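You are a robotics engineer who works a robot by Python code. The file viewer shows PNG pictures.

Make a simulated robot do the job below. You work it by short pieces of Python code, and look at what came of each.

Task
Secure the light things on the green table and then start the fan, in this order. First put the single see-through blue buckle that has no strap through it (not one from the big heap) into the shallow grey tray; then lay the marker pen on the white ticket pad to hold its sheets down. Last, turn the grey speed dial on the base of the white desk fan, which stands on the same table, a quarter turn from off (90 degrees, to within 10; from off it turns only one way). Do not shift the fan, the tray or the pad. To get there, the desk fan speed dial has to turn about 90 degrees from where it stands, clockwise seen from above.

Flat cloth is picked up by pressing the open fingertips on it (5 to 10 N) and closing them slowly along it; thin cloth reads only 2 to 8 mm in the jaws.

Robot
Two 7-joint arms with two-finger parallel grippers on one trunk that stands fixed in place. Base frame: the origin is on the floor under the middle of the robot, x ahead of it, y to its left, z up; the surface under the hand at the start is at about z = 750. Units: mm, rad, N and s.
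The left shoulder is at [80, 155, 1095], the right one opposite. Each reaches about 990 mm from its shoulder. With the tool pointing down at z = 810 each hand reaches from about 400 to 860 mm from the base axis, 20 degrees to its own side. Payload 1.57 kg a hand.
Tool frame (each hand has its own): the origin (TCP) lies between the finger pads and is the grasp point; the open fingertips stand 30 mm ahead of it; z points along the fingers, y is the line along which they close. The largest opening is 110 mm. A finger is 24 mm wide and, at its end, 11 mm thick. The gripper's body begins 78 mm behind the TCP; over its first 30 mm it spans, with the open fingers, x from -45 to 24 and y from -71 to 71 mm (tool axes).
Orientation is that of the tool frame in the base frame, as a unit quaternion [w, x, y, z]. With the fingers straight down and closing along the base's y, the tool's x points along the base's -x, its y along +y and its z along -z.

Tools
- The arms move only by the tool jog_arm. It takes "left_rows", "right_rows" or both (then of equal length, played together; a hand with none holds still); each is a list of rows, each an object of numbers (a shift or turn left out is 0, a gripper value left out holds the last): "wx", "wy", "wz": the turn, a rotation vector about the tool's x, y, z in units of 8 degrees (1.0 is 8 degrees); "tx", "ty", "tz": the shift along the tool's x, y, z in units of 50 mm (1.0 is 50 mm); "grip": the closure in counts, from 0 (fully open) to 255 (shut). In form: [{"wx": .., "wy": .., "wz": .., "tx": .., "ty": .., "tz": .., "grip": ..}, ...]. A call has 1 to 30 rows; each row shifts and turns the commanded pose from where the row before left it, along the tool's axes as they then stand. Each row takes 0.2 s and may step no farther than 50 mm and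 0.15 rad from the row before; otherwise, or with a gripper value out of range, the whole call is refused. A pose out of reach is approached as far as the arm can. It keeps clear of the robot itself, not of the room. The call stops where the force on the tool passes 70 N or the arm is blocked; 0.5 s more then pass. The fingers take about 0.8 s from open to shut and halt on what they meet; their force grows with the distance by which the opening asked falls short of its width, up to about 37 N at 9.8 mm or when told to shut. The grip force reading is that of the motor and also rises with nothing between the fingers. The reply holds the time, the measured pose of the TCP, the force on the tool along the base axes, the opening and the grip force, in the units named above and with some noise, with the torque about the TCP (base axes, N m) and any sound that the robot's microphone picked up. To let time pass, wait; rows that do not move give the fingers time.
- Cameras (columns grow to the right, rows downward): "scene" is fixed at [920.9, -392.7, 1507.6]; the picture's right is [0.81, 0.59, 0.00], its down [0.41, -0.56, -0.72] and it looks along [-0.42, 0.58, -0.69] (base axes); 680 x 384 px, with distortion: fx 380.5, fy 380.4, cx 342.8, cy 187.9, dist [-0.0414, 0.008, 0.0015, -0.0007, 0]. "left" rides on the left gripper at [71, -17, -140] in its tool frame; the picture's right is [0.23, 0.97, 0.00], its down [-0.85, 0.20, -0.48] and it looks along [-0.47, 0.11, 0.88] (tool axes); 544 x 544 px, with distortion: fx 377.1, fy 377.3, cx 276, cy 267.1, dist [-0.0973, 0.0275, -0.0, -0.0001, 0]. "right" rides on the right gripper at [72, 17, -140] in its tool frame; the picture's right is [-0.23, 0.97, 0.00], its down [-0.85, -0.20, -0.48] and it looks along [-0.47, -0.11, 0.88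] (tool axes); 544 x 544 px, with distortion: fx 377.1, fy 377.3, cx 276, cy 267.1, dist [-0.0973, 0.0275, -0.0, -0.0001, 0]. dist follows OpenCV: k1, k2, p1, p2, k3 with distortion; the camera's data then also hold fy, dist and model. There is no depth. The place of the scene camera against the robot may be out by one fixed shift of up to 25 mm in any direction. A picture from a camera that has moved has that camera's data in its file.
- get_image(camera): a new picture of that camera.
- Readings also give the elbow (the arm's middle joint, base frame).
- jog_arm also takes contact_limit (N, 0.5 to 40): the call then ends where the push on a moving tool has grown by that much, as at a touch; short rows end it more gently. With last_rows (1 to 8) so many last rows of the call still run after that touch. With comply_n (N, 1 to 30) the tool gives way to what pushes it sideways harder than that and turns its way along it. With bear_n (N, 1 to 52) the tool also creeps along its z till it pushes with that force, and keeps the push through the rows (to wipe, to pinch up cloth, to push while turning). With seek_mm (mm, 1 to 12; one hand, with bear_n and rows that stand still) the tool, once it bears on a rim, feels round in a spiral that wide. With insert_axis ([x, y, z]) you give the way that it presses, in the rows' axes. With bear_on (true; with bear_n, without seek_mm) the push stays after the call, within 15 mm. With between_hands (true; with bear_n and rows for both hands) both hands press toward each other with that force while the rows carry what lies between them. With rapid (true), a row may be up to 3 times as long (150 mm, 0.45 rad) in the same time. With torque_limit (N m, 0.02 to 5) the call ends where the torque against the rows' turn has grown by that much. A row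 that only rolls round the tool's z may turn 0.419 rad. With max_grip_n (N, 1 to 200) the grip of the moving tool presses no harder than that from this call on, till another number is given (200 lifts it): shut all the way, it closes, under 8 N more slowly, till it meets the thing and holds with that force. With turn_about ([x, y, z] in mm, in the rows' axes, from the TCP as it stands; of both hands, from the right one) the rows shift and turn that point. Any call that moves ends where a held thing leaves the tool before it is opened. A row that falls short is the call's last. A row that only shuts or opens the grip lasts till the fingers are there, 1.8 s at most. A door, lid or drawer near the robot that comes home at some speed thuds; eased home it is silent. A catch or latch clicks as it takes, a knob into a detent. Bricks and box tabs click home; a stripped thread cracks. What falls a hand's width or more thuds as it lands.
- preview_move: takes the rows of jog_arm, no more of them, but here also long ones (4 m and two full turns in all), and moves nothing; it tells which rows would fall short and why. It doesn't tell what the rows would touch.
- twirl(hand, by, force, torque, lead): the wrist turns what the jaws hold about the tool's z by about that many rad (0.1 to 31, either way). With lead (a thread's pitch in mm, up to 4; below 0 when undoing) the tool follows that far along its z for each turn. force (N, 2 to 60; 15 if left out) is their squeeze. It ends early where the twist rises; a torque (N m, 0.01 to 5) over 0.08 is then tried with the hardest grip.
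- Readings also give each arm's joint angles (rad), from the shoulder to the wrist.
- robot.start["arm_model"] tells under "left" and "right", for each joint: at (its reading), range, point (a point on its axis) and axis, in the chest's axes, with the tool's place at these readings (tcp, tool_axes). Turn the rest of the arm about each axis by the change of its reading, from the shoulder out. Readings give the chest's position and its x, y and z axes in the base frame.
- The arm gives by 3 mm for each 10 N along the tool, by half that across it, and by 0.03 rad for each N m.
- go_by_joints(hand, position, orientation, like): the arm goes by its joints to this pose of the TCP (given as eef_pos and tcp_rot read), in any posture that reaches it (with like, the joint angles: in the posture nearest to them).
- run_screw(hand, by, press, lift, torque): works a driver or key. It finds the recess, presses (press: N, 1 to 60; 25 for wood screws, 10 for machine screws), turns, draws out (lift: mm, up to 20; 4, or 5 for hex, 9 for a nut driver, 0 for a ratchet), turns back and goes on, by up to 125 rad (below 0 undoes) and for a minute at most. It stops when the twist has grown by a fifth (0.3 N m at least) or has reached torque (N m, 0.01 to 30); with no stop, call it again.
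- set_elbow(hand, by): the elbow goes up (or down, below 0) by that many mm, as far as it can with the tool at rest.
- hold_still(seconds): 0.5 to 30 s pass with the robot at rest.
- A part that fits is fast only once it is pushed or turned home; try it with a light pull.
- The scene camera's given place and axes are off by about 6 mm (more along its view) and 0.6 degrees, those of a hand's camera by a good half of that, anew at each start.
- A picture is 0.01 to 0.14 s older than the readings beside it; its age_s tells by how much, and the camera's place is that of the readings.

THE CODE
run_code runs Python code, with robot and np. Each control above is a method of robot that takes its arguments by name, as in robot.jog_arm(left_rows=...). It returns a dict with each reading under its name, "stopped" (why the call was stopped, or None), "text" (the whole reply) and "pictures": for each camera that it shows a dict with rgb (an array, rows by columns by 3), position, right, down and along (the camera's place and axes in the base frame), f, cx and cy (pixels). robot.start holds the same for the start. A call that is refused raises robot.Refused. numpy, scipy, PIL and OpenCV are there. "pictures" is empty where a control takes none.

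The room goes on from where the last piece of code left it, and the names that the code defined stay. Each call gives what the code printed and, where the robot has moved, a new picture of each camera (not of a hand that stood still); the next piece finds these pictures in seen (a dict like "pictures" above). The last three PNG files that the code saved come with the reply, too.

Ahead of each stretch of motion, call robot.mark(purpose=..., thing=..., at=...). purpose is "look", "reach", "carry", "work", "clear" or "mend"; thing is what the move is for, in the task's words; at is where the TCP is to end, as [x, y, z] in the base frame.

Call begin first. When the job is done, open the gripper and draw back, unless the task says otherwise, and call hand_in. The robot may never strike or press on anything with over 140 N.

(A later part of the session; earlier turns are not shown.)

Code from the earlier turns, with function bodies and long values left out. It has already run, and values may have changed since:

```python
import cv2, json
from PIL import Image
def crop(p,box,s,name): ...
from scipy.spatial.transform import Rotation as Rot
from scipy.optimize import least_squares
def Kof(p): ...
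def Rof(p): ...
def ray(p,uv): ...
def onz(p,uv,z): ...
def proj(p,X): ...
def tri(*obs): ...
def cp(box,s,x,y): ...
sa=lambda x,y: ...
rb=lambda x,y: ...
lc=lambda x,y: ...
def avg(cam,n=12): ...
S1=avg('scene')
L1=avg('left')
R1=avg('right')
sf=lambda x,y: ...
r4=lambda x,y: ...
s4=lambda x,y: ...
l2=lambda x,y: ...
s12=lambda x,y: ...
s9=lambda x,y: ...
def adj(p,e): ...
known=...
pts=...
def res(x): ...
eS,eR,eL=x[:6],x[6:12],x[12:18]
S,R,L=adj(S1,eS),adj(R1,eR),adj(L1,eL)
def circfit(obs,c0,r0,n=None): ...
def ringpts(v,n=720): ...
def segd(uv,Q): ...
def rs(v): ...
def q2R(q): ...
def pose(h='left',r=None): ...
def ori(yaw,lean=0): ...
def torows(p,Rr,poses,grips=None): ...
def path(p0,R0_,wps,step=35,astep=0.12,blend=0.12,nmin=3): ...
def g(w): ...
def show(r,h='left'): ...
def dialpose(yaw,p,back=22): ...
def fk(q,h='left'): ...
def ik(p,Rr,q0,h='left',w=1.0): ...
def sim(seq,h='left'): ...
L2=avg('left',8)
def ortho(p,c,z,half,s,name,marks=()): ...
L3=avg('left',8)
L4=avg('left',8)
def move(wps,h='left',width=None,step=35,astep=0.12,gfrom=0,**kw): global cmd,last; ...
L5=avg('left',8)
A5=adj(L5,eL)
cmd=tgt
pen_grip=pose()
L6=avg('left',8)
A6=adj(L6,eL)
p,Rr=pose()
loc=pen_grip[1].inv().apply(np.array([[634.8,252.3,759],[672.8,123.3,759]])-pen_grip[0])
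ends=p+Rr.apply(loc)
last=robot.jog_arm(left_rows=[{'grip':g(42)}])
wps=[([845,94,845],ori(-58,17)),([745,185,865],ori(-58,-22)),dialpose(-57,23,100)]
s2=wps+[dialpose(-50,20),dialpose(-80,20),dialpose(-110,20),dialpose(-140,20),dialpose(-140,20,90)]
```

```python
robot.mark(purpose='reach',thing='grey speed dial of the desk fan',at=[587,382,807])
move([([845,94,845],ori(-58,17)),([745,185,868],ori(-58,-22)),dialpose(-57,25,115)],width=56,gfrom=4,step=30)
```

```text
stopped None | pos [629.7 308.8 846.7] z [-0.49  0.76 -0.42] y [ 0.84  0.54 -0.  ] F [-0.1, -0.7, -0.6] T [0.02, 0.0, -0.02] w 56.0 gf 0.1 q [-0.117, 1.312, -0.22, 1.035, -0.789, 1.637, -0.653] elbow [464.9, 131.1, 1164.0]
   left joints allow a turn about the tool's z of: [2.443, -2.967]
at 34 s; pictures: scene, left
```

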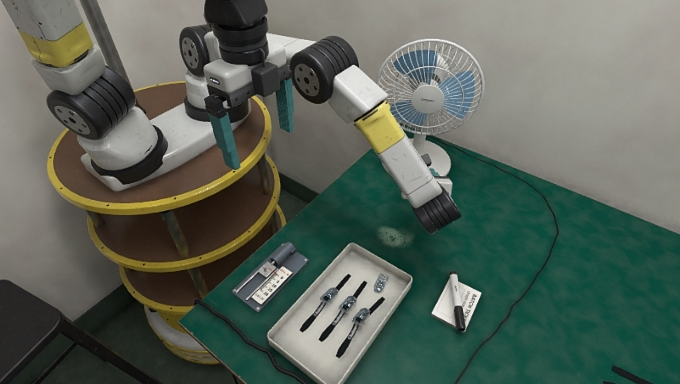

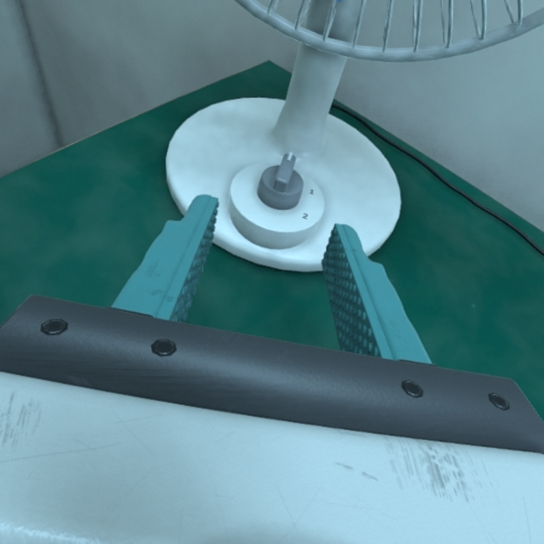

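```python
L7=avg('left',12);A7=adj(L7,eL)
crop(L7,(220,140,340,260),9,'a.png');crop(L7,(150,0,544,290),3,'b.png')
```

```text
at 34 s; pictures: a.png, b.png
```

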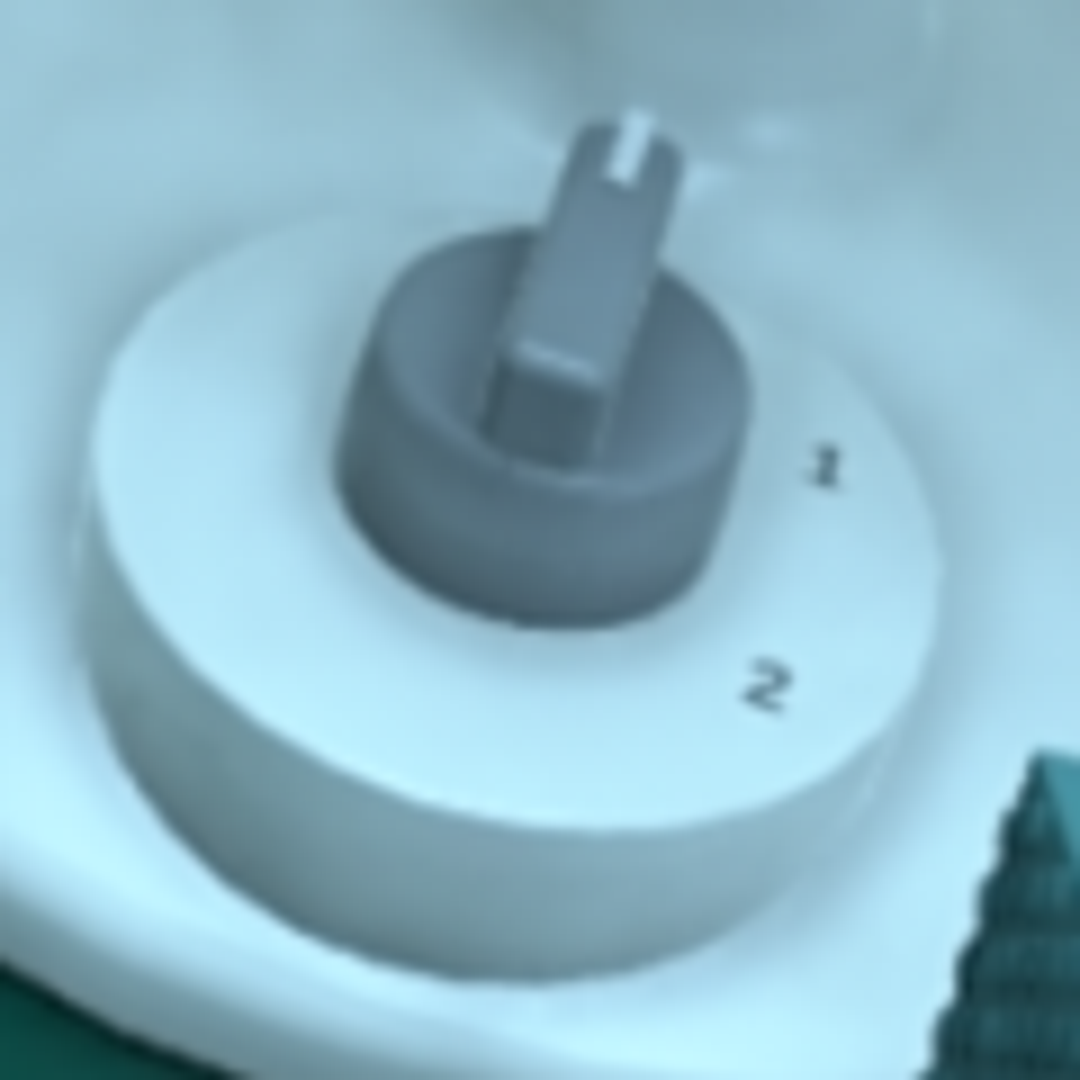

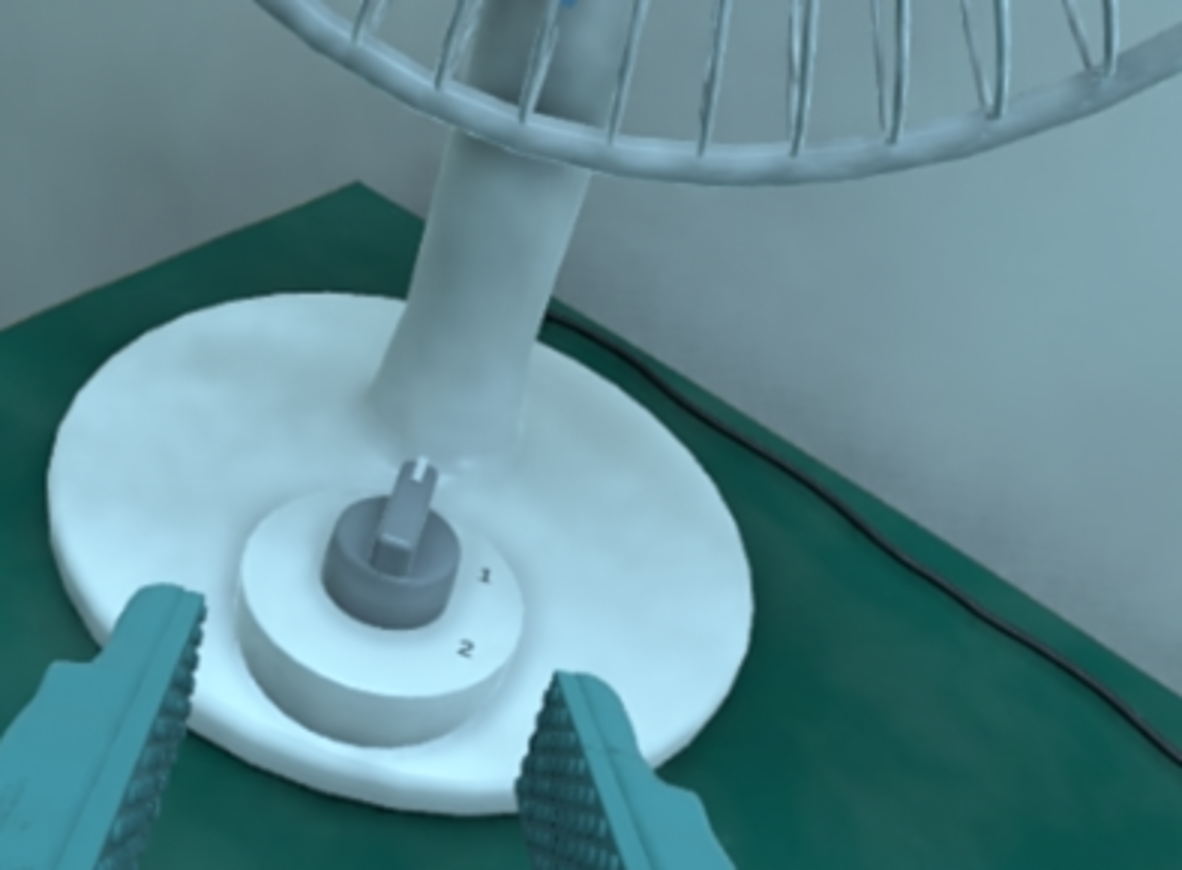

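```python
d9=lambda x,y:cp((220,140),9,x,y); d3=lambda x,y:cp((150,0),3,x,y)
p7,R7=pose()
cams={'S':(S1,0),'R':(R1,6),'L1':(L1,12),'L2':(L2,12),'L3':(L3,12),'L4':(L4,12),'L5':(L5,12),'L6':(L6,12),'L7':(L7,12)}
def ortho2px(A,c,z,half,s,u,v): return tuple(proj(A,[c[0]+u/s-half,c[1]-(v/s-half),z])[0])
PT=[({'S':a,'R':b},z,6) for a,b,c,z in pts[:3]+pts[4:9]+pts[14:]]
PT+=[({'S':s4(518,338),'R':r4(725,616),'L4':(160,189)},753,3),
({'S':s4(845,494),'R':r4(839,1041),'L4':(461,276),'L6':(182,211)},759.5,1),
({'S':s4(921,351),'L6':(304,76),'L5':(420,332)},759.5,1),({'S':s4(1048,411),'L6':(405,175),'L5':(485,356)},759.5,1),
({'S':sa(174,958),'R':rb(458,222),'L2':ortho2px(adj(L2,eL),(517,176),755,40,10,447,420),'L3':ortho2px(adj(L3,eL),(517,176),755,40,10,460,418)},754,2),
({'S':sa(437,955),'R':rb(676,511),'L1':l2(364,268),'L2':(447,301),'L5':ortho2px(A5,(651.5,187),759,85,6,410,118)},758.8,1),
({'S':sa(398,1078),'R':rb(455,618),'L1':l2(246,275),'L5':ortho2px(A5,(651.5,187),759,85,6,555,618)},758.8,1),
({'L1':l2(963,70),'L7':d3(358,181)},750,1)]
boss_obs=[('L7',d9(*u)) for u in[(93,450),(125,340),(200,262),(290,220),(110,555),(180,660),(290,750),(430,808),(600,833),(750,812),(860,750),(930,650),(940,560),(900,450)]]+[('L1',lc(*u)) for u in[(172,600),(200,535),(240,503),(290,490),(340,498),(380,520)]]+[('S',s12(*u)) for u in[(345,495),(390,560),(490,592),(590,566)]]
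top_obs=[('L7',d9(*u)) for u in[(382,330),(402,272),(460,238),(520,227),(670,265),(725,315),(750,390),(725,455),(660,487),(570,488),(470,452),(405,395)]]
bot_obs=[('L7',d9(*u)) for u in[(335,470),(370,550),(450,605),(560,630),(650,615),(700,570)]]
base_obs=[('L7',d3(*u)) for u in[(50,470),(95,368),(190,313),(310,292),(400,298),(550,347),(660,420),(730,510),(752,600)]]+[('L1',lc(*u)) for u in[(155,500),(200,355),(330,215),(550,150),(750,200),(870,330),(740,742)]]
fing=[((12,-28.5,29),d3(205,596)),((12,28.5,29),d3(558,672)),((-12,28,29),d3(515,790))]
def res2(x):
    C={k:adj(p_,x[i:i+6]) for k,(p_,i) in cams.items()};v=x[18:28];X=x[28:].reshape(-1,3);r=[]
    for K,uv in known: r+=list((proj(C['S'],K+[0,0,1])[0]-uv)/0.8)
    for K,uv in fing: r+=list((proj(C['L7'],p7+R7.apply(K))[0]-uv)/[0.7,2])
    for Xi,(ob,z,sz) in zip(X,PT):
        for k,uv in ob.items(): r+=list((proj(C[k],Xi)[0]-uv)/0.8)
        if z: r.append((Xi[2]-z)/sz)
    for k,uv in boss_obs: r.append((np.linalg.norm(onz(C[k],uv,v[2])[:2]-v[:2])-v[3])/{'L7':.6,'L1':1,'S':2}[k])
    for k,uv in top_obs: r.append((np.linalg.norm(onz(C[k],uv,v[4])[:2]-v[:2])-v[5])/.6)
    for k,uv in base_obs: r.append((np.linalg.norm(onz(C[k],uv,v[8])[:2]-v[6:8])-v[9])/1.5)
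    r+=list(x[:3]/15)+list(x[3:6]/0.008)+list(x[6:9]/2.5)+list(x[9:12]/0.005)+list(x[12:15]/2.5)+list(x[15:18]/0.005)
    return np.array(r)
C0={k:adj(p_,np.r_[eS,eR,eL][i:i+6]) for k,(p_,i) in cams.items()}
x0=np.r_[eS,eR,eL,574,398,787,36,802,15,546,458,760,104,np.concatenate([tri(*[(C0[k],uv) for k,uv in ob.items()])[0] for ob,_,_ in PT])]
o=least_squares(res2,x0,x_scale='jac',loss='soft_l1');x=o.x
print(o.cost,x[12:15],x[15:18]*57.3,'dial',x[18:24],'base',x[24:28]);print(o.fun[16:22])
eL2=x[12:18];eS2=x[:6];B7=adj(L7,eL2)
print('bot r',[round(np.linalg.norm(onz(B7,uv,x[20])[:2]-x[18:20]),1) for k,uv in bot_obs])
for z in(808,811,814):
    a_,b_=onz(B7,d9(556,368),z),onz(B7,d9(636,130),z);print(z,a_,b_,(a_+b_)/2,np.degrees(np.arctan2(*(b_-a_)[1::-1])))
for u in((824,468),(768,685)):
    q=onz(B7,d9(*u),x[20])[:2]-x[18:20];print(np.degrees(np.arctan2(q[1],q[0])),np.linalg.norm(q))
```

```text
27.88477851957702 [ 2.38 -2.55 -1.33] [ 0.75  0.05 -0.18] dial [577.3  399.89 785.96  34.75 801.31  14.56] base [549.01 460.45 762.17 104.48]
[ 1.92 -0.52 -0.27 -0.63 -0.88  0.65]
bot r [np.float64(15.4), np.float64(15.1), np.float64(14.5), np.float64(14.4), np.float64(15.0), np.float64(15.2)]
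808 [581.26 391.05 808.  ] [568.48 418.04 808.  ] [574.87 404.55 808.  ] 115.34964214100387
811 [582.84 387.95 811.  ] [570.29 414.45 811.  ] [576.56 401.2  811.  ] 115.34964214100405
814 [584.42 384.86 814.  ] [572.1  410.87 814.  ] [578.26 397.86 814.  ] 115.34964214100413
57.17846130476675 26.736111762272575
-2.7976651201162217 25.611502891566627
at 34 s; pictures: none, as the robot has not moved
```

```python
DC=np.array([577.3,399.9]);ZB=786.0
def gp(az,back=0,up=0,pit=18,over=8,gap=3.5):
    Rr=ori(az,-(90-pit));u=np.array([np.cos(np.radians(az)),np.sin(np.radians(az)),0])
    corner=np.r_[DC,ZB+gap+up]-over*u
    return corner+Rr.apply([12,0,-29-back]),Rr
s2=[gp(-48,22,4),gp(-48)]+[gp(a) for a in(-63,-78,-93,-108,-123,-138,-146)]+[gp(-146,70,10)]
print(robot.preview_move(left_rows=torows(*cmd,s2))['text'])
robot.mark(purpose='reach',thing='grey speed dial of the desk fan',at=[float(v) for v in gp(-48)[0].round()])
move([gp(-48,22,4)],step=18,width=50);print(cmd[0])
L8=avg('left',12);B8=adj(L8,eL2)
def overlay(p,box,s,name,circs,ptsl=()):
    im=np.array(Image.fromarray(p['rgb']).crop(box).resize(((box[2]-box[0])*s,(box[3]-box[1])*s),Image.BICUBIC))
    t=np.linspace(0,2*np.pi,48)
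    Xs=[np.c_[c[0]+r*np.cos(t),c[1]+r*np.sin(t),np.full(48,z)] for c,z,r in circs]+[np.atleast_2d(q) for q in ptsl]
    for X in Xs:
        for u in proj(p,X): cv2.circle(im,(int((u[0]-box[0]+.5)*s),int((u[1]-box[1]+.5)*s)),2,(255,0,0),-1)
    Image.fromarray(im).save(name)
overlay(B8,(190,150,370,310),6,'a.png',[(DC,786,34.75),(DC,801.3,14.6)])
```

```text
every row is in reach
stopped None | pos [603.1 370.3 818. ] z [-0.64  0.71 -0.31] y [0.74 0.67 0.  ] F [0.6, -0.2, 0.2] T [0.0, -0.04, -0.01] w 50.8 gf 0.1 q [-0.002, 1.45, -0.281, 0.867, -0.768, 1.754, -0.667] elbow [473.5, 168.5, 1101.0]
   left joints allow a turn about the tool's z of: [2.443, -4.189]
[601.92 372.56 820.67]
at 36 s; pictures: scene, left, a.png
```

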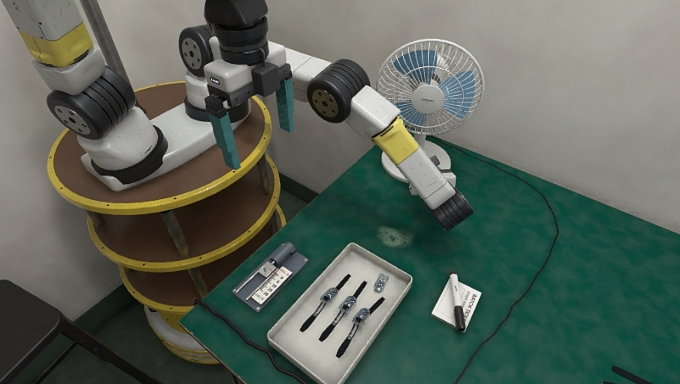

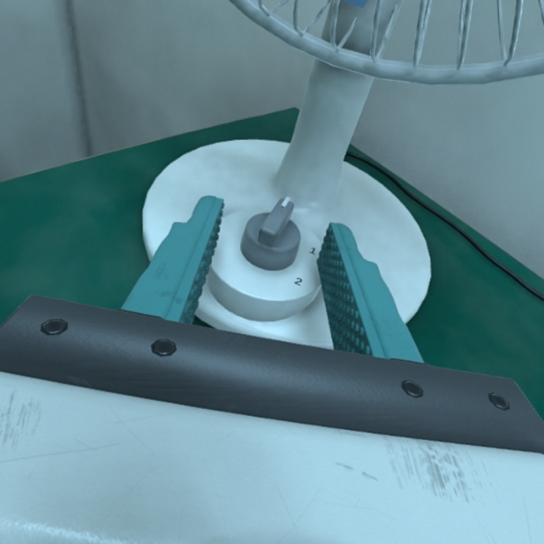

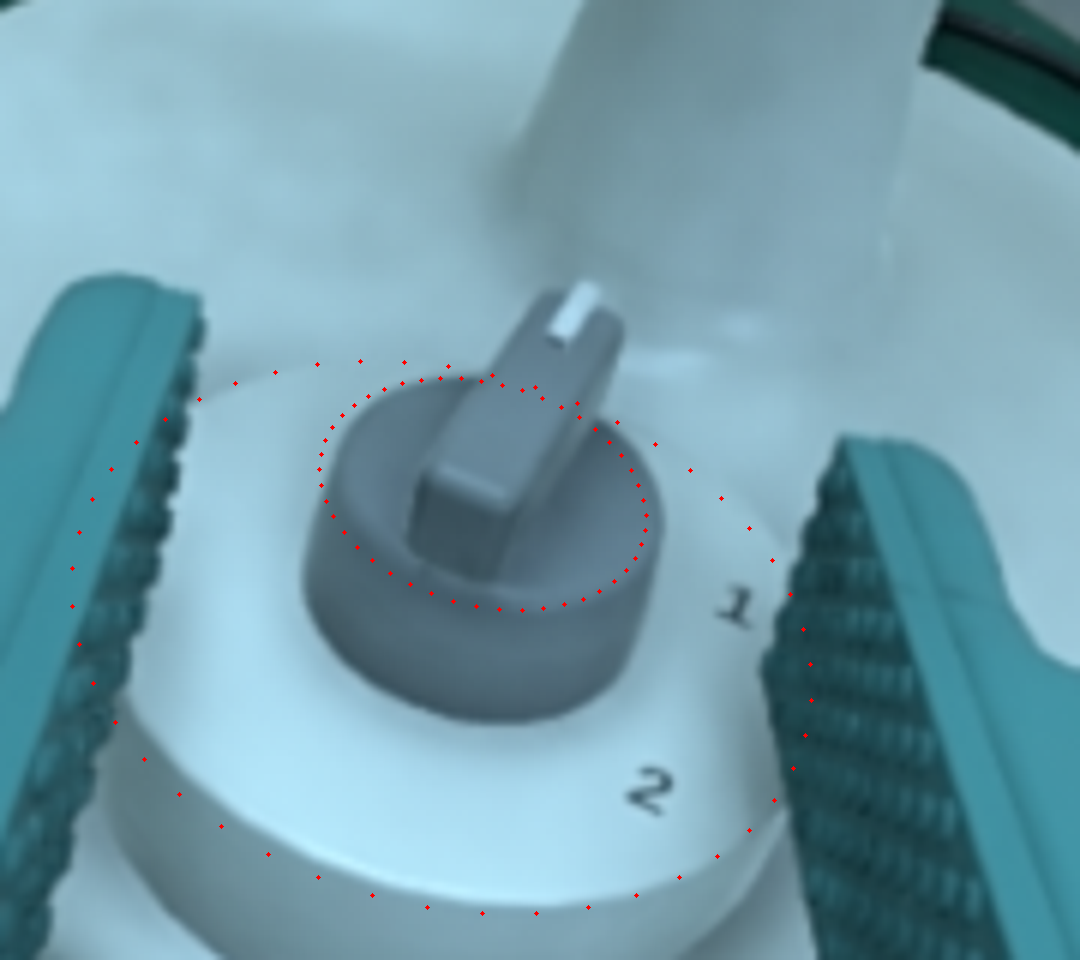

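```python
def avg(cam,n=12):
    rs_=[robot.get_image(camera=cam) for i in range(n)]
    ps=[q['pictures'][cam] if 'pictures' in q else q for q in rs_]
    p=dict(ps[-1]); p['rgb']=np.mean([q['rgb'].astype(float) for q in ps],0).round().astype(np.uint8)
    for k in('position','right','down','along'): p[k]=np.mean([q[k] for q in ps],0)
    p['sd']=np.std([q['position'] for q in ps],0);return p
L8n=avg('left',12);print(L8n['sd'],L8n['position'],L8['position']);L8=L8n
cams['L8']=(L8,12);e6=lambda x,y:cp((190,150),6,x,y)
boss_obs+=[('L8',e6(*u)) for u in[(135,712),(200,790),(300,860),(420,898),(540,906),(660,888),(740,850),(240,383)]]
top_obs+=[('L8',e6(*u)) for u in[(333,470),(352,420),(400,387),(460,376),(605,422),(645,465),(664,525),(640,575),(585,603),(510,606),(430,585),(362,535)]]
PT+=[({'L7':d9(824,468),'L8':e6(736,607)},None,1),({'L7':d9(768,685),'L8':e6(651,790)},None,1),({'L7':d9(632,148),'L8':e6(573,311)},None,1)]
PT[-4][0]['L8']=(297,107.5)
C0={k:adj(p_,x[i:i+6]) for k,(p_,i) in cams.items()}
x0=np.r_[x[:28],np.concatenate([tri(*[(C0[k],uv) for k,uv in ob.items()])[0] for ob,_,_ in PT])]
o=least_squares(res2,x0,x_scale='jac',loss='soft_l1');x=o.x
print(o.cost,x[12:15],x[15:18]*57.3,'dial',x[18:24],'base',x[24:28]);print(o.fun[16:22]);print(x[-9:].reshape(3,3))
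eL3=x[12:18];B8=adj(L8,eL3);B7=adj(L7,eL3)
for nm,B in(('L7',B7),('L8',B8)):
    Q=np.array([onz(B,uv,x[22])[:2] for k,uv in top_obs if k==nm]);print(nm,least_squares(lambda v:np.linalg.norm(Q-v[:2],axis=1)-v[2],[577,400,15]).x)
ortho(B8,x[18:20],812,30,14,'a.png');ortho(B7,x[18:20],812,30,14,'b.png')
r_=robot.hold_still(seconds=0.5);show(r_)
```

```text
[0. 0. 0.] [665.1 277.5 930. ] [665.1 277.5 930. ]
Traceback (most recent call last):
  File "code28", line 16, in <module>
    o=least_squares(res2,x0,x_scale='jac',loss='soft_l1');x=o.x
  File "code26", line 26, in res2
    for k,uv in boss_obs: r.append((np.linalg.norm(onz(C[k],uv,v[2])[:2]-v[:2])-v[3])/{'L7':.6,'L1':1,'S':2}[k])
                                                                                      ~~~~~~~~~~~~~~~~~~~~~~^^^
KeyError: 'L8'
at 36 s; pictures: none, as the robot has not moved
```

```python
def res2(x):
    C={k:adj(p_,x[i:i+6]) for k,(p_,i) in cams.items()};v=x[18:28];X=x[28:].reshape(-1,3);r=[]
    for K,uv in known: r+=list((proj(C['S'],K+[0,0,1])[0]-uv)/0.8)
    for K,uv in fing: r+=list((proj(C['L7'],p7+R7.apply(K))[0]-uv)/[0.7,2])
    for Xi,(ob,z,sz) in zip(X,PT):
        for k,uv in ob.items(): r+=list((proj(C[k],Xi)[0]-uv)/0.8)
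        if z: r.append((Xi[2]-z)/sz)
    for k,uv in boss_obs: r.append((np.linalg.norm(onz(C[k],uv,v[2])[:2]-v[:2])-v[3])/{'L1':1,'S':2}.get(k,.6))
    for k,uv in top_obs: r.append((np.linalg.norm(onz(C[k],uv,v[4])[:2]-v[:2])-v[5])/.6)
    for k,uv in base_obs: r.append((np.linalg.norm(onz(C[k],uv,v[8])[:2]-v[6:8])-v[9])/1.5)
    r+=list(x[:3]/15)+list(x[3:6]/0.008)+list(x[6:9]/2.5)+list(x[9:12]/0.005)+list(x[12:15]/2.5)+list(x[15:18]/0.005)
    return np.array(r)
o=least_squares(res2,x0,x_scale='jac',loss='soft_l1');x=o.x
print(o.cost,x[12:15],x[15:18]*57.3,'dial',x[18:24],'base',x[24:28]);print(o.fun[16:22]);print(x[-9:].reshape(3,3))
eL3=x[12:18];B8=adj(L8,eL3);B7=adj(L7,eL3)
for nm,B in(('L7',B7),('L8',B8)):
    Q=np.array([onz(B,uv,x[22])[:2] for k,uv in top_obs if k==nm]);print(nm,least_squares(lambda v:np.linalg.norm(Q-v[:2],axis=1)-v[2],[577,400,15]).x)
ortho(B8,x[18:20],812,30,14,'a.png');ortho(B7,x[18:20],812,30,14,'b.png')
for nm,(pp,RR),LL in(('7',(p7,R7),L7),('8',pose(),L8)): print(nm,RR.inv().apply(LL['position']-pp),RR.inv().apply(LL['along'])*100)
```

```text
40.64720695199483 [ 1.16 -2.21 -2.2 ] [ 0.63 -0.24 -0.43] dial [576.75 401.99 784.89  35.2  800.25  14.87] base [548.74 462.07 762.33 105.02]
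[ 2.91 -0.22 -0.11 -0.6  -0.5   0.62]
[[588.99 430.7  779.32]
 [600.62 405.48 779.42]
 [570.88 414.1  810.98]]
L7 [576.8  401.89  14.78]
L8 [576.99 402.32  14.98]
7 [  71.02  -17.8  -140.73] [-46.65  11.13  87.75]
8 [  72.15  -15.98 -139.78] [-46.58  10.7   87.84]
at 36 s; pictures: a.png, b.png
```

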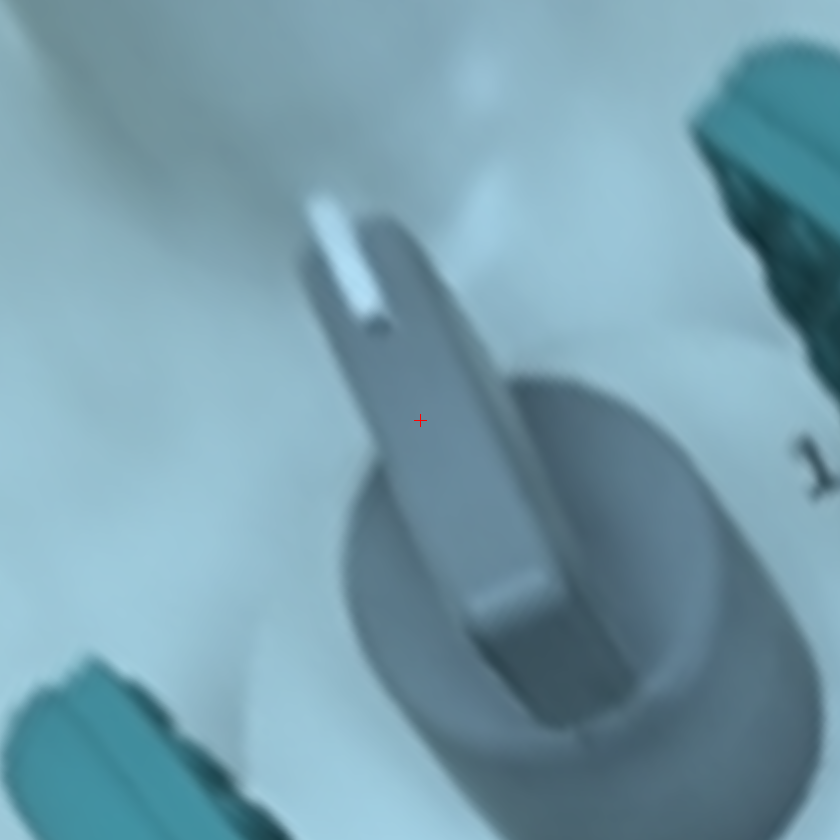

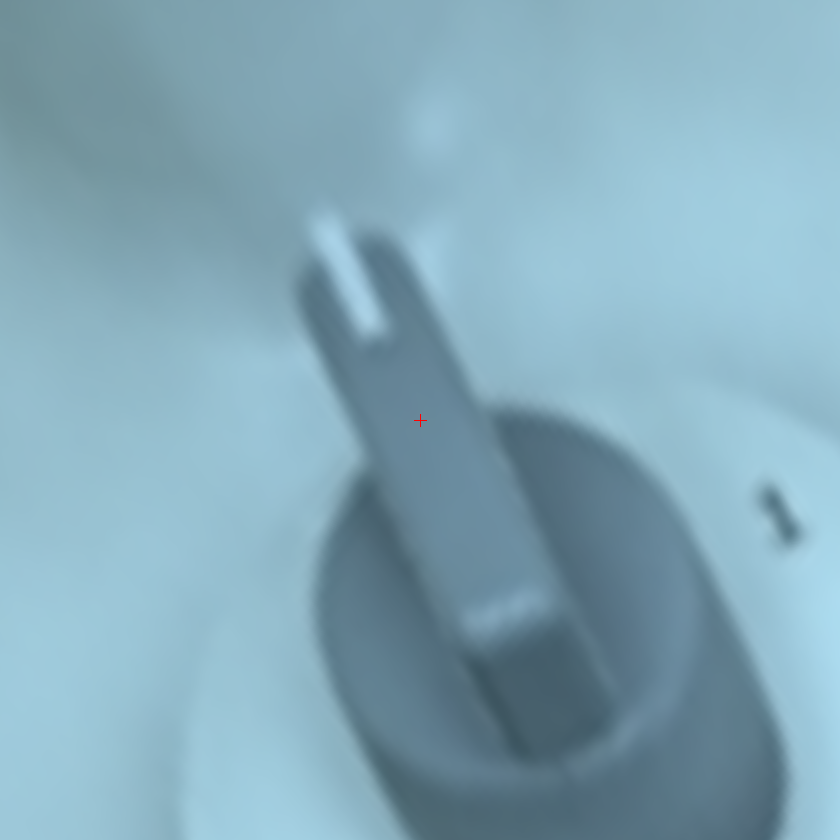

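```python
DC=np.array([577.0,401.6]);ZB=785.3
cmd=(cmd[0]-[-0.3,2,2.3],cmd[1])
robot.mark(purpose='reach',thing='grey speed dial of the desk fan',at=[float(v) for v in gp(-48)[0].round()])
move([gp(-48)],step=7,contact_limit=3);print(cmd[0])
L9=avg('left',10);B9=adj(L9,eL3);p,Rr=pose()
w=last['left_gripper_width']/2
overlay(B9,(190,170,370,330),6,'a.png',[(DC,785.3,35),(DC,800.6,14.8)],[p+Rr.apply([[12,-w,29],[12,w,29],[-12,w,29],[-12,-w,29]])])
print(Rr.inv().apply(np.r_[DC,796]-p))
```

```text
stopped None | pos [587.9 391.1 809.1] z [-0.64  0.71 -0.31] y [0.74 0.67 0.  ] F [0.6, -0.1, 0.1] T [0.01, 0.01, 0.01] w 50.8 gf 0.1 q [0.017, 1.426, -0.29, 0.955, -0.777, 1.688, -0.639] elbow [472.5, 175.3, 1109.3]
   left joints allow a turn about the tool's z of: [2.443, -4.363]
[587.62 389.8  809.17]
[-7.75 -1.07 18.42]
at 38 s; pictures: scene, left, a.png
```

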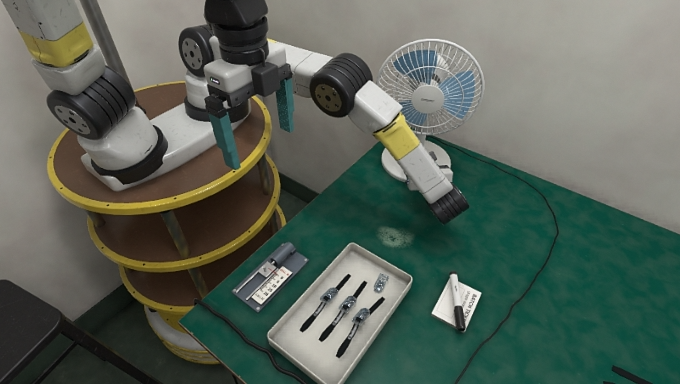

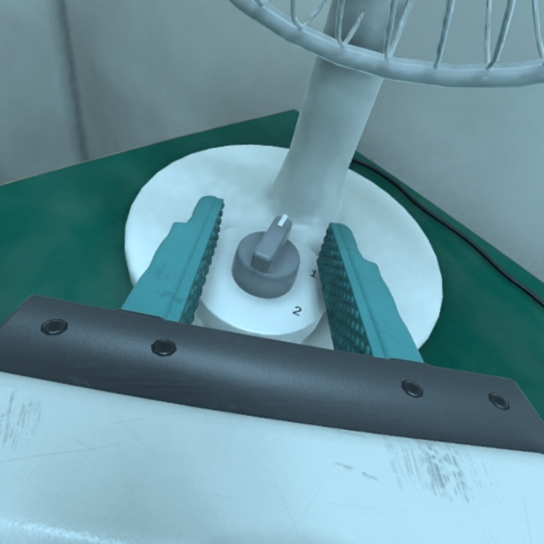

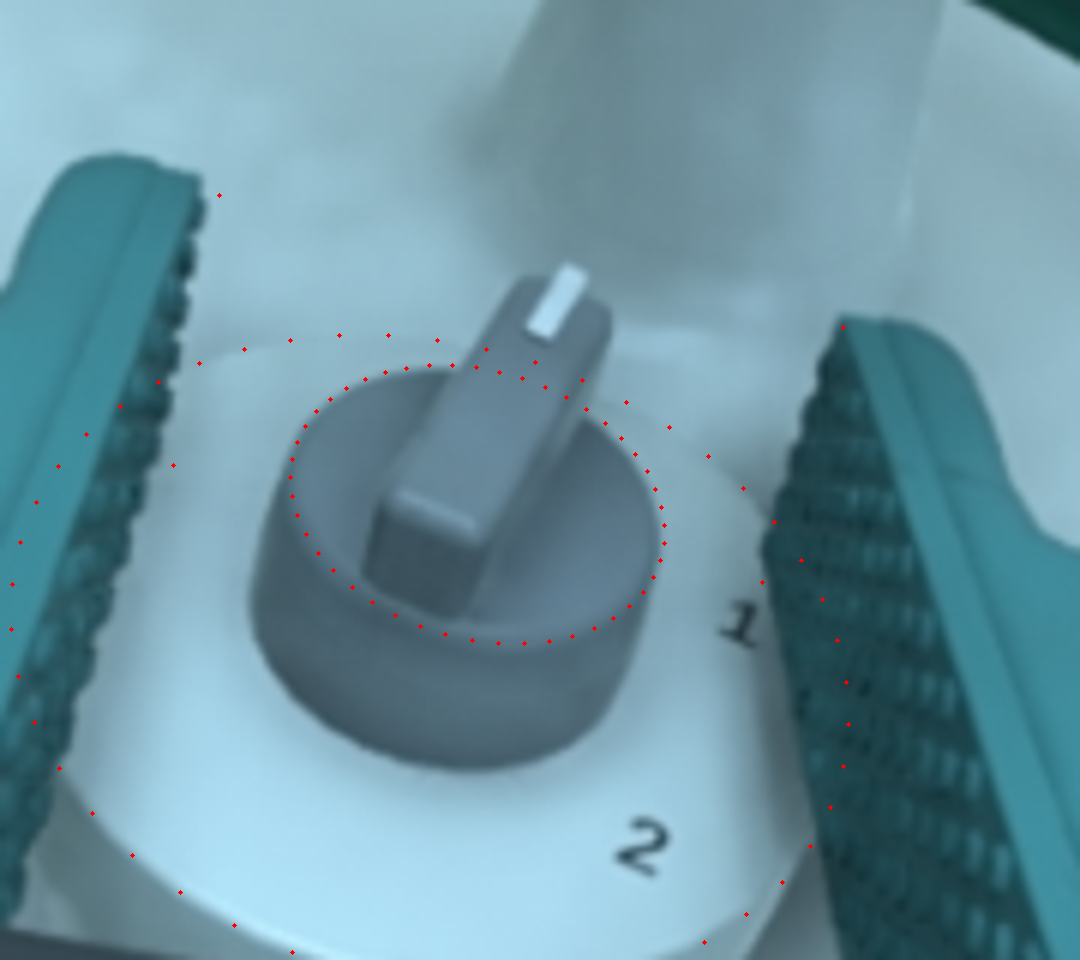

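```python
last=robot.jog_arm(left_rows=[{'grip':255}],max_grip_n=20);show(last)
last=robot.hold_still(seconds=0.5);show(last)
L10=avg('left',10);B10=adj(L10,eL3);p,Rr=pose();grip_pose=pose()
overlay(B10,(190,170,370,330),6,'a.png',[(DC,785.3,35),(DC,800.6,14.8)])
```

```text
stopped None | pos [587.7 391.  809.3] z [-0.64  0.7  -0.31] y [ 0.74  0.67 -0.  ] F [-2.4, -0.2, -0.1] T [-0.04, -0.03, 0.0] w 30.5 gf 18.1 q [0.017, 1.428, -0.29, 0.949, -0.777, 1.691, -0.642] elbow [474.1, 177.5, 1111.2]
   left joints allow a turn about the tool's z of: [2.443, -4.363]
stopped None | pos [587.7 391.  809.3] z [-0.64  0.7  -0.31] y [ 0.74  0.67 -0.  ] F [-2.3, 1.0, 0.8] T [0.02, 0.0, -0.01] w 30.5 gf 18.1 q [0.017, 1.428, -0.29, 0.949, -0.777, 1.693, -0.642] elbow [474.1, 177.5, 1111.2]
at 40 s; pictures: scene, left, a.png
```

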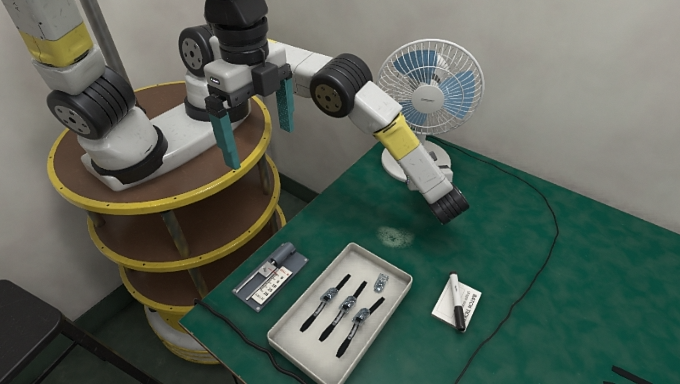

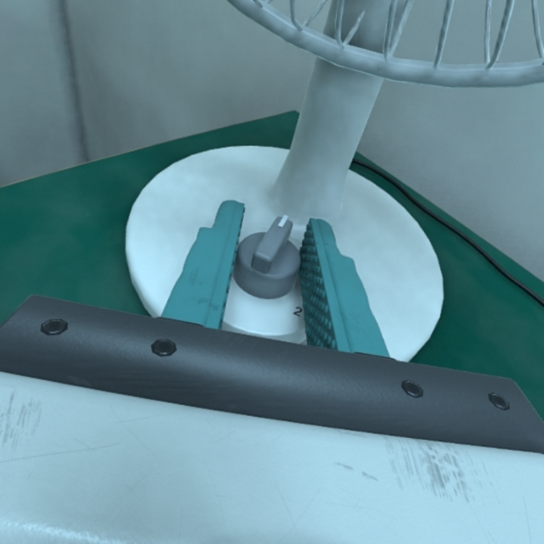

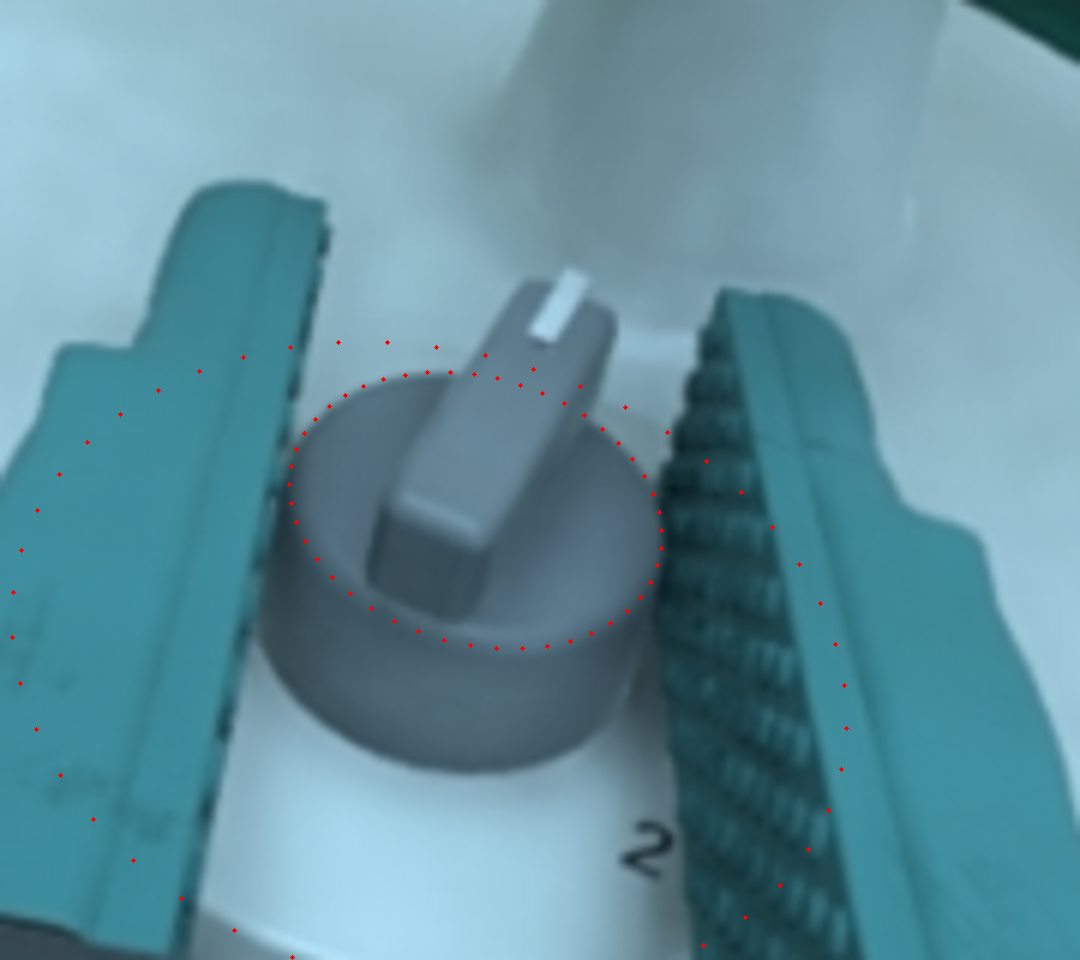

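```python
robot.mark(purpose='work',thing='grey speed dial of the desk fan, a quarter turn clockwise',at=[float(v) for v in gp(-138)[0].round()])
piv=np.array([-7.75,-0.4,18.6])
def swing(deg,n,shift=(0,0,0),**kw):
    global last,cmd
    p,Rr=cmd;c=p+Rr.apply(piv);v=np.minimum(np.minimum(np.arange(1,n+1),np.arange(n,0,-1))/2,1);u=np.cumsum(v)/v.sum();ps=[]
    for ui in u:
        Z=Rot.from_euler('z',-deg*ui,degrees=True);ps.append((c+Z.apply(p-c)+ui*np.array(shift,float),Z*Rr))
    last=robot.jog_arm(left_rows=torows(p,Rr,ps),**kw);show(last)
    cmd=pose() if last['stopped'] else ps[-1]
    p,Rr=pose();print('turned',np.degrees((Rr*grip_pose[1].inv()).as_rotvec()),'pivot',p+Rr.apply(piv))
print(grip_pose[0]+grip_pose[1].apply(piv))
swing(35,12,contact_limit=8)
L11=avg('left',10);B11=adj(L11,eL3)
overlay(B11,(100,110,460,370),3,'a.png',[(DC,785.3,35),(DC,800.6,14.8),(x[24:26],x[26],x[27])]);ortho(B11,DC,812,30,14,'b.png')
```

```text
[577.1  402.04 796.19]
stopped None | pos [579.2 387.6 810.5] z [-0.12  0.94 -0.31] y [ 0.99  0.12 -0.  ] F [2.4, 5.9, 2.4] T [0.16, 0.07, -0.01] w 30.5 gf 18.6 q [-0.19, 1.227, -0.354, 1.632, -1.229, 1.173, -0.368] elbow [458.1, 111.6, 1201.6]
   left joints allow a turn about the tool's z of: [2.618, -1.745]
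turned [  0.18  -0.1  -35.2 ] pivot [576.94 402.76 797.42]
at 42 s; pictures: scene, left, a.png, b.png
```

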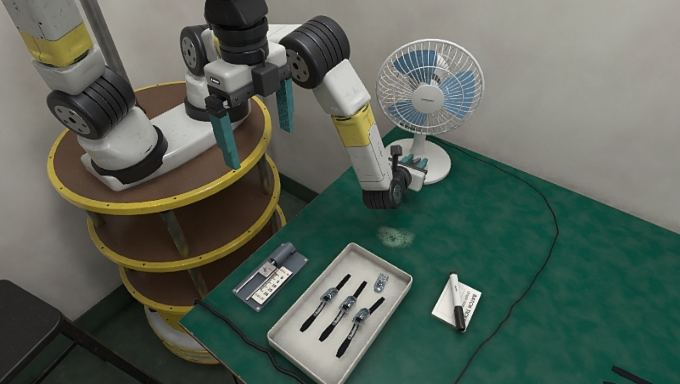

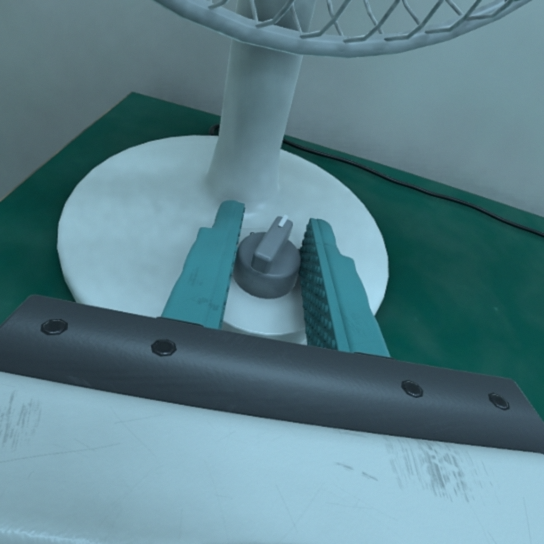

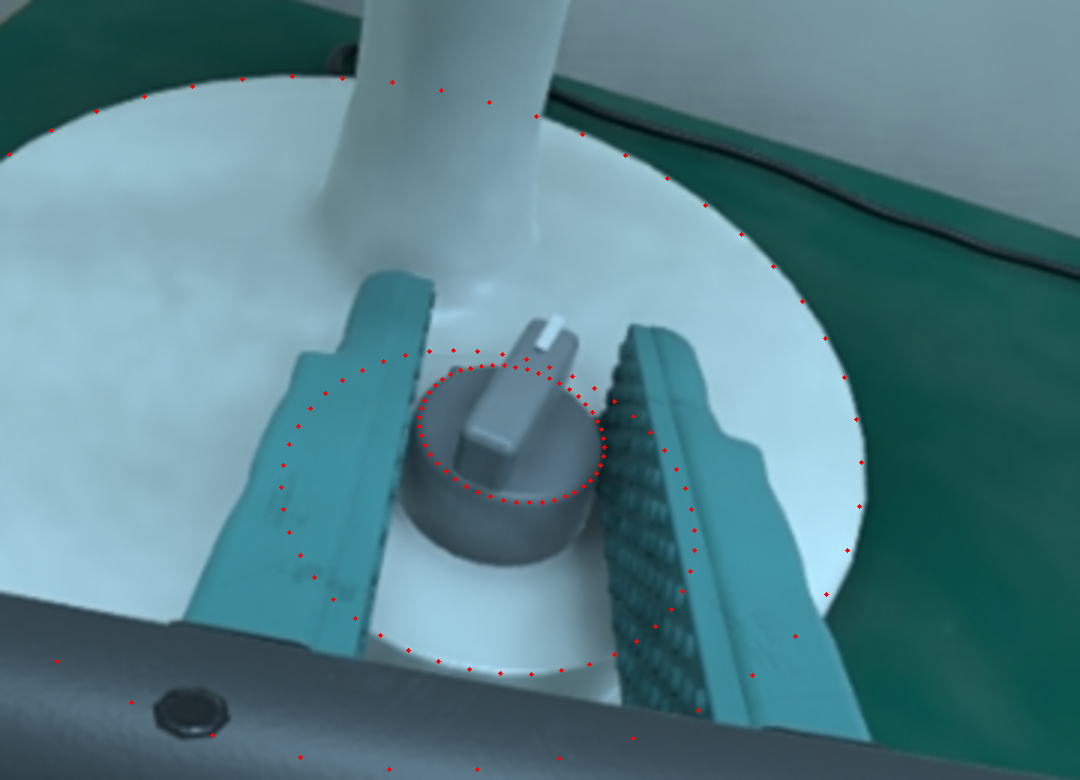

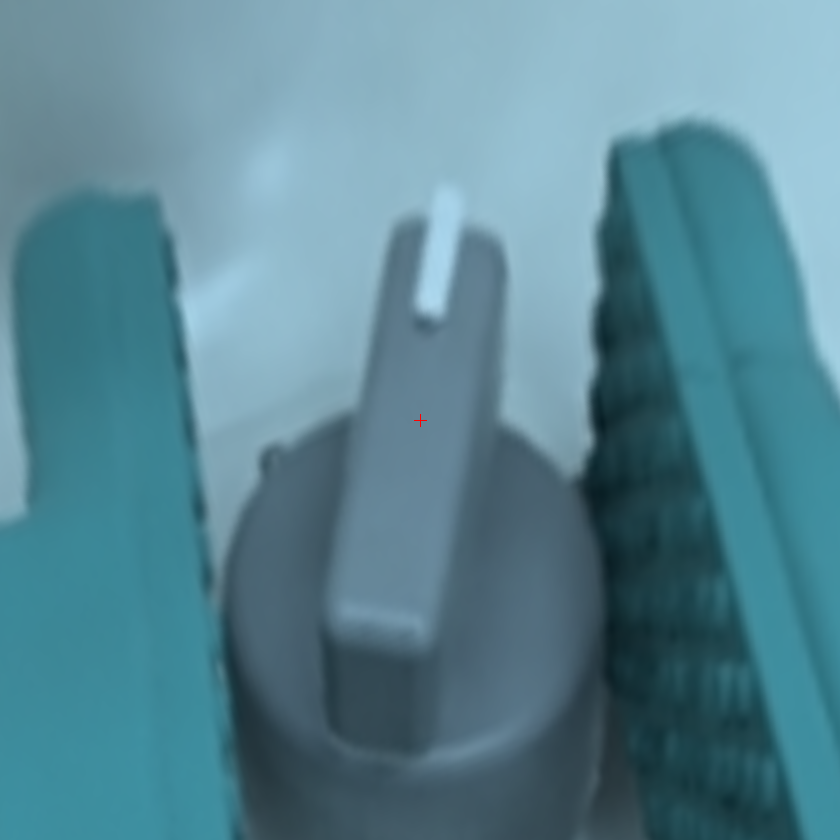

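```python
swing(30,10,shift=(0.3,1.2,0.4),contact_limit=8)
F=np.array(last['left_contact_force'])
if not last['stopped'] and np.linalg.norm(F)<9:
    swing(25,9,shift=np.clip(0.18*F,-1.5,1.5),contact_limit=8)
L12=avg('left',10);B12=adj(L12,eL3)
overlay(B12,(0,90,460,370),2,'a.png',[(DC,785.3,35),(DC,800.6,14.8),(x[24:26],x[26],x[27])]);ortho(B12,DC,812,30,14,'b.png')
```

```text
stopped None | pos [572.9 389.4 810.9] z [ 0.37  0.88 -0.31] y [ 0.92 -0.39  0.  ] F [1.2, 1.5, 0.4] T [-0.02, -0.03, -0.02] w 30.5 gf 18.7 q [-0.318, 1.199, -0.503, 2.054, -1.937, 0.979, 0.161] elbow [447.1, 73.0, 1222.5]
   left joints allow a turn about the tool's z of: [4.538, -3.665]
   heard: click
turned [ -0.05  -0.28 -65.16] pivot [578.51 403.62 797.76]
stopped None | pos [566.9 390.8 810.5] z [ 0.71  0.63 -0.31] y [ 0.67 -0.75  0.  ] F [4.1, 0.9, -0.1] T [0.05, 0.03, -0.01] w 30.5 gf 18.2 q [-0.239, 1.234, -0.599, 2.272, -2.625, 1.258, 0.529] elbow [454.9, 104.7, 1208.0]
   left joints allow a turn about the tool's z of: [0.349, -3.316]
turned [ -0.37  -0.5  -90.42] pivot [578.03 401.19 797.3 ]
at 48 s; pictures: scene, left, a.png, b.png
```

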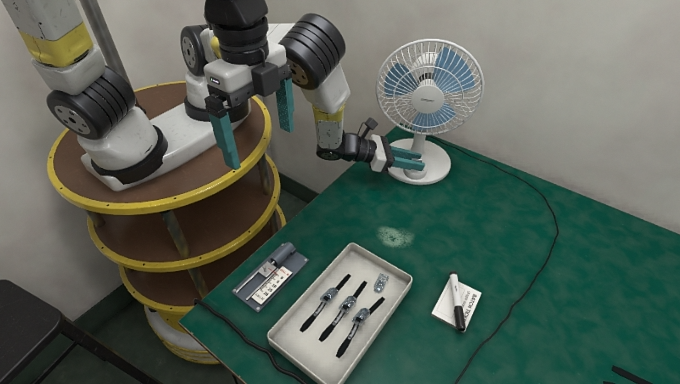

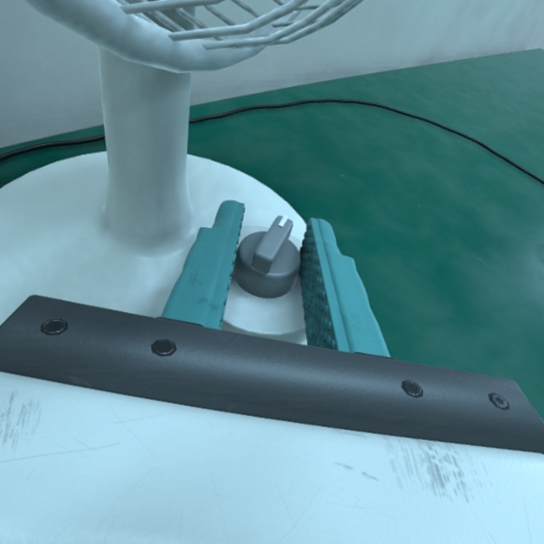

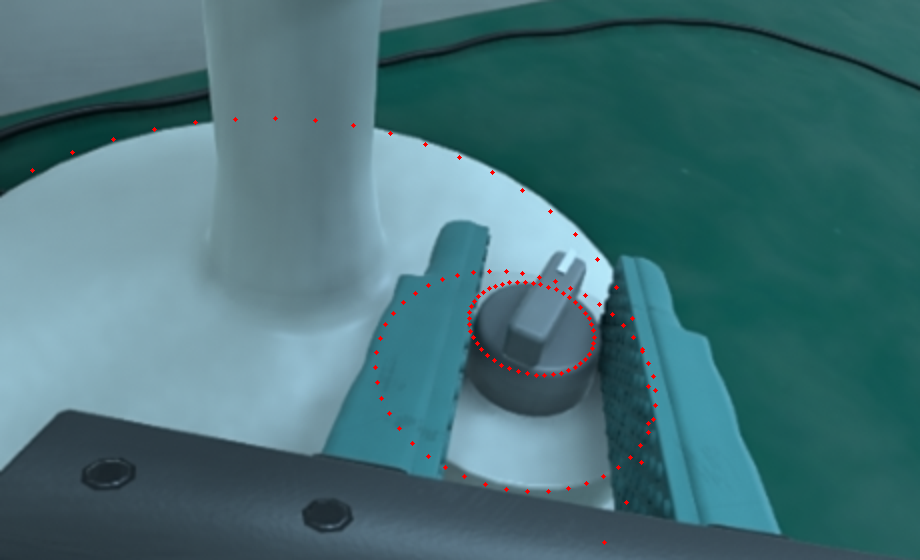

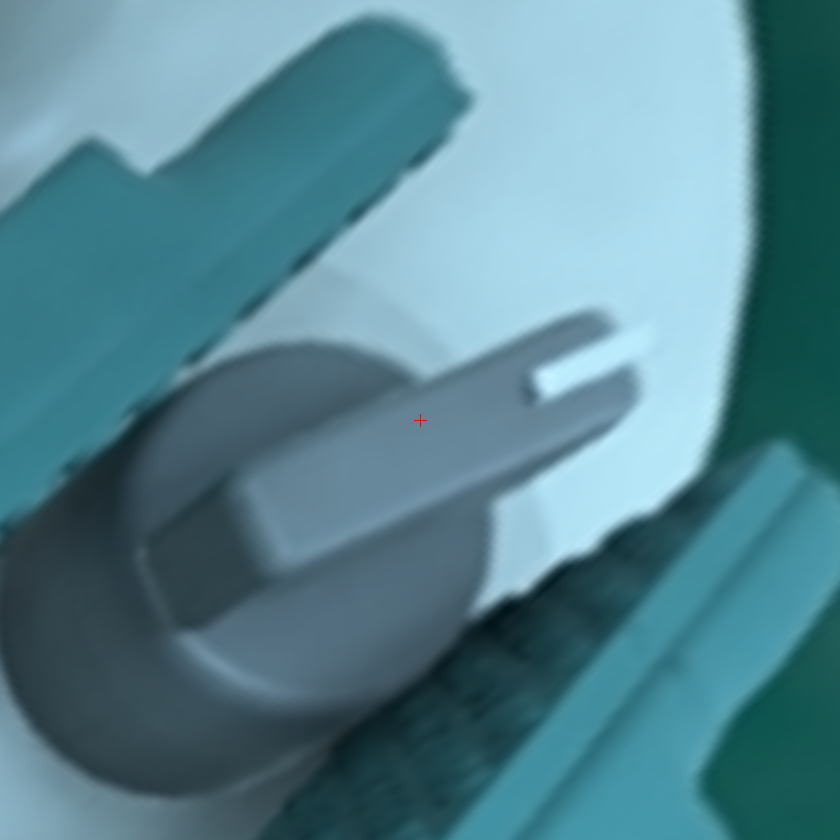

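```python
back=(cmd[0]+cmd[1].apply([0,0,-85])+[15,-25,15],cmd[1])
robot.mark(purpose='clear',thing='grey speed dial of the desk fan',at=[float(v) for v in back[0].round()])
last=robot.jog_arm(left_rows=[{'grip':g(52)}]);show(last)
L13=avg('left',10);B13=adj(L13,eL3);ortho(B13,DC,812,30,14,'b.png')
wps=[(cmd[0]+cmd[1].apply([0,0,-35])+[0,0,6],cmd[1]),([530,300,865],ori(-125,-58))]
print(robot.preview_move(left_rows=torows(*cmd,wps))['text']);sim(wps)
```

```text
stopped None | pos [565.9 391.3 809.6] z [ 0.71  0.63 -0.31] y [ 0.67 -0.74  0.  ] F [-0.8, 0.3, 0.0] T [-0.03, -0.03, 0.01] w 52.7 gf 0.1 q [-0.241, 1.232, -0.597, 2.271, -2.618, 1.251, 0.524] elbow [454.7, 101.0, 1203.4]
   left joints allow a turn about the tool's z of: [0.349, -3.316]
every row is in reach
[541.77 369.57 826.46] [-0.29  1.2  -0.58  2.37 -2.58  1.3   0.53] 0.0 elb [ 448.   85. 1217.] wr [370. 215. 902.]
[530. 300. 865.] [-0.51  0.9  -0.53  2.39 -2.17  0.82  0.21] 0.0 elb [ 376.   49. 1332.] wr [412. 131. 994.]
at 51 s; pictures: scene, left, b.png
```

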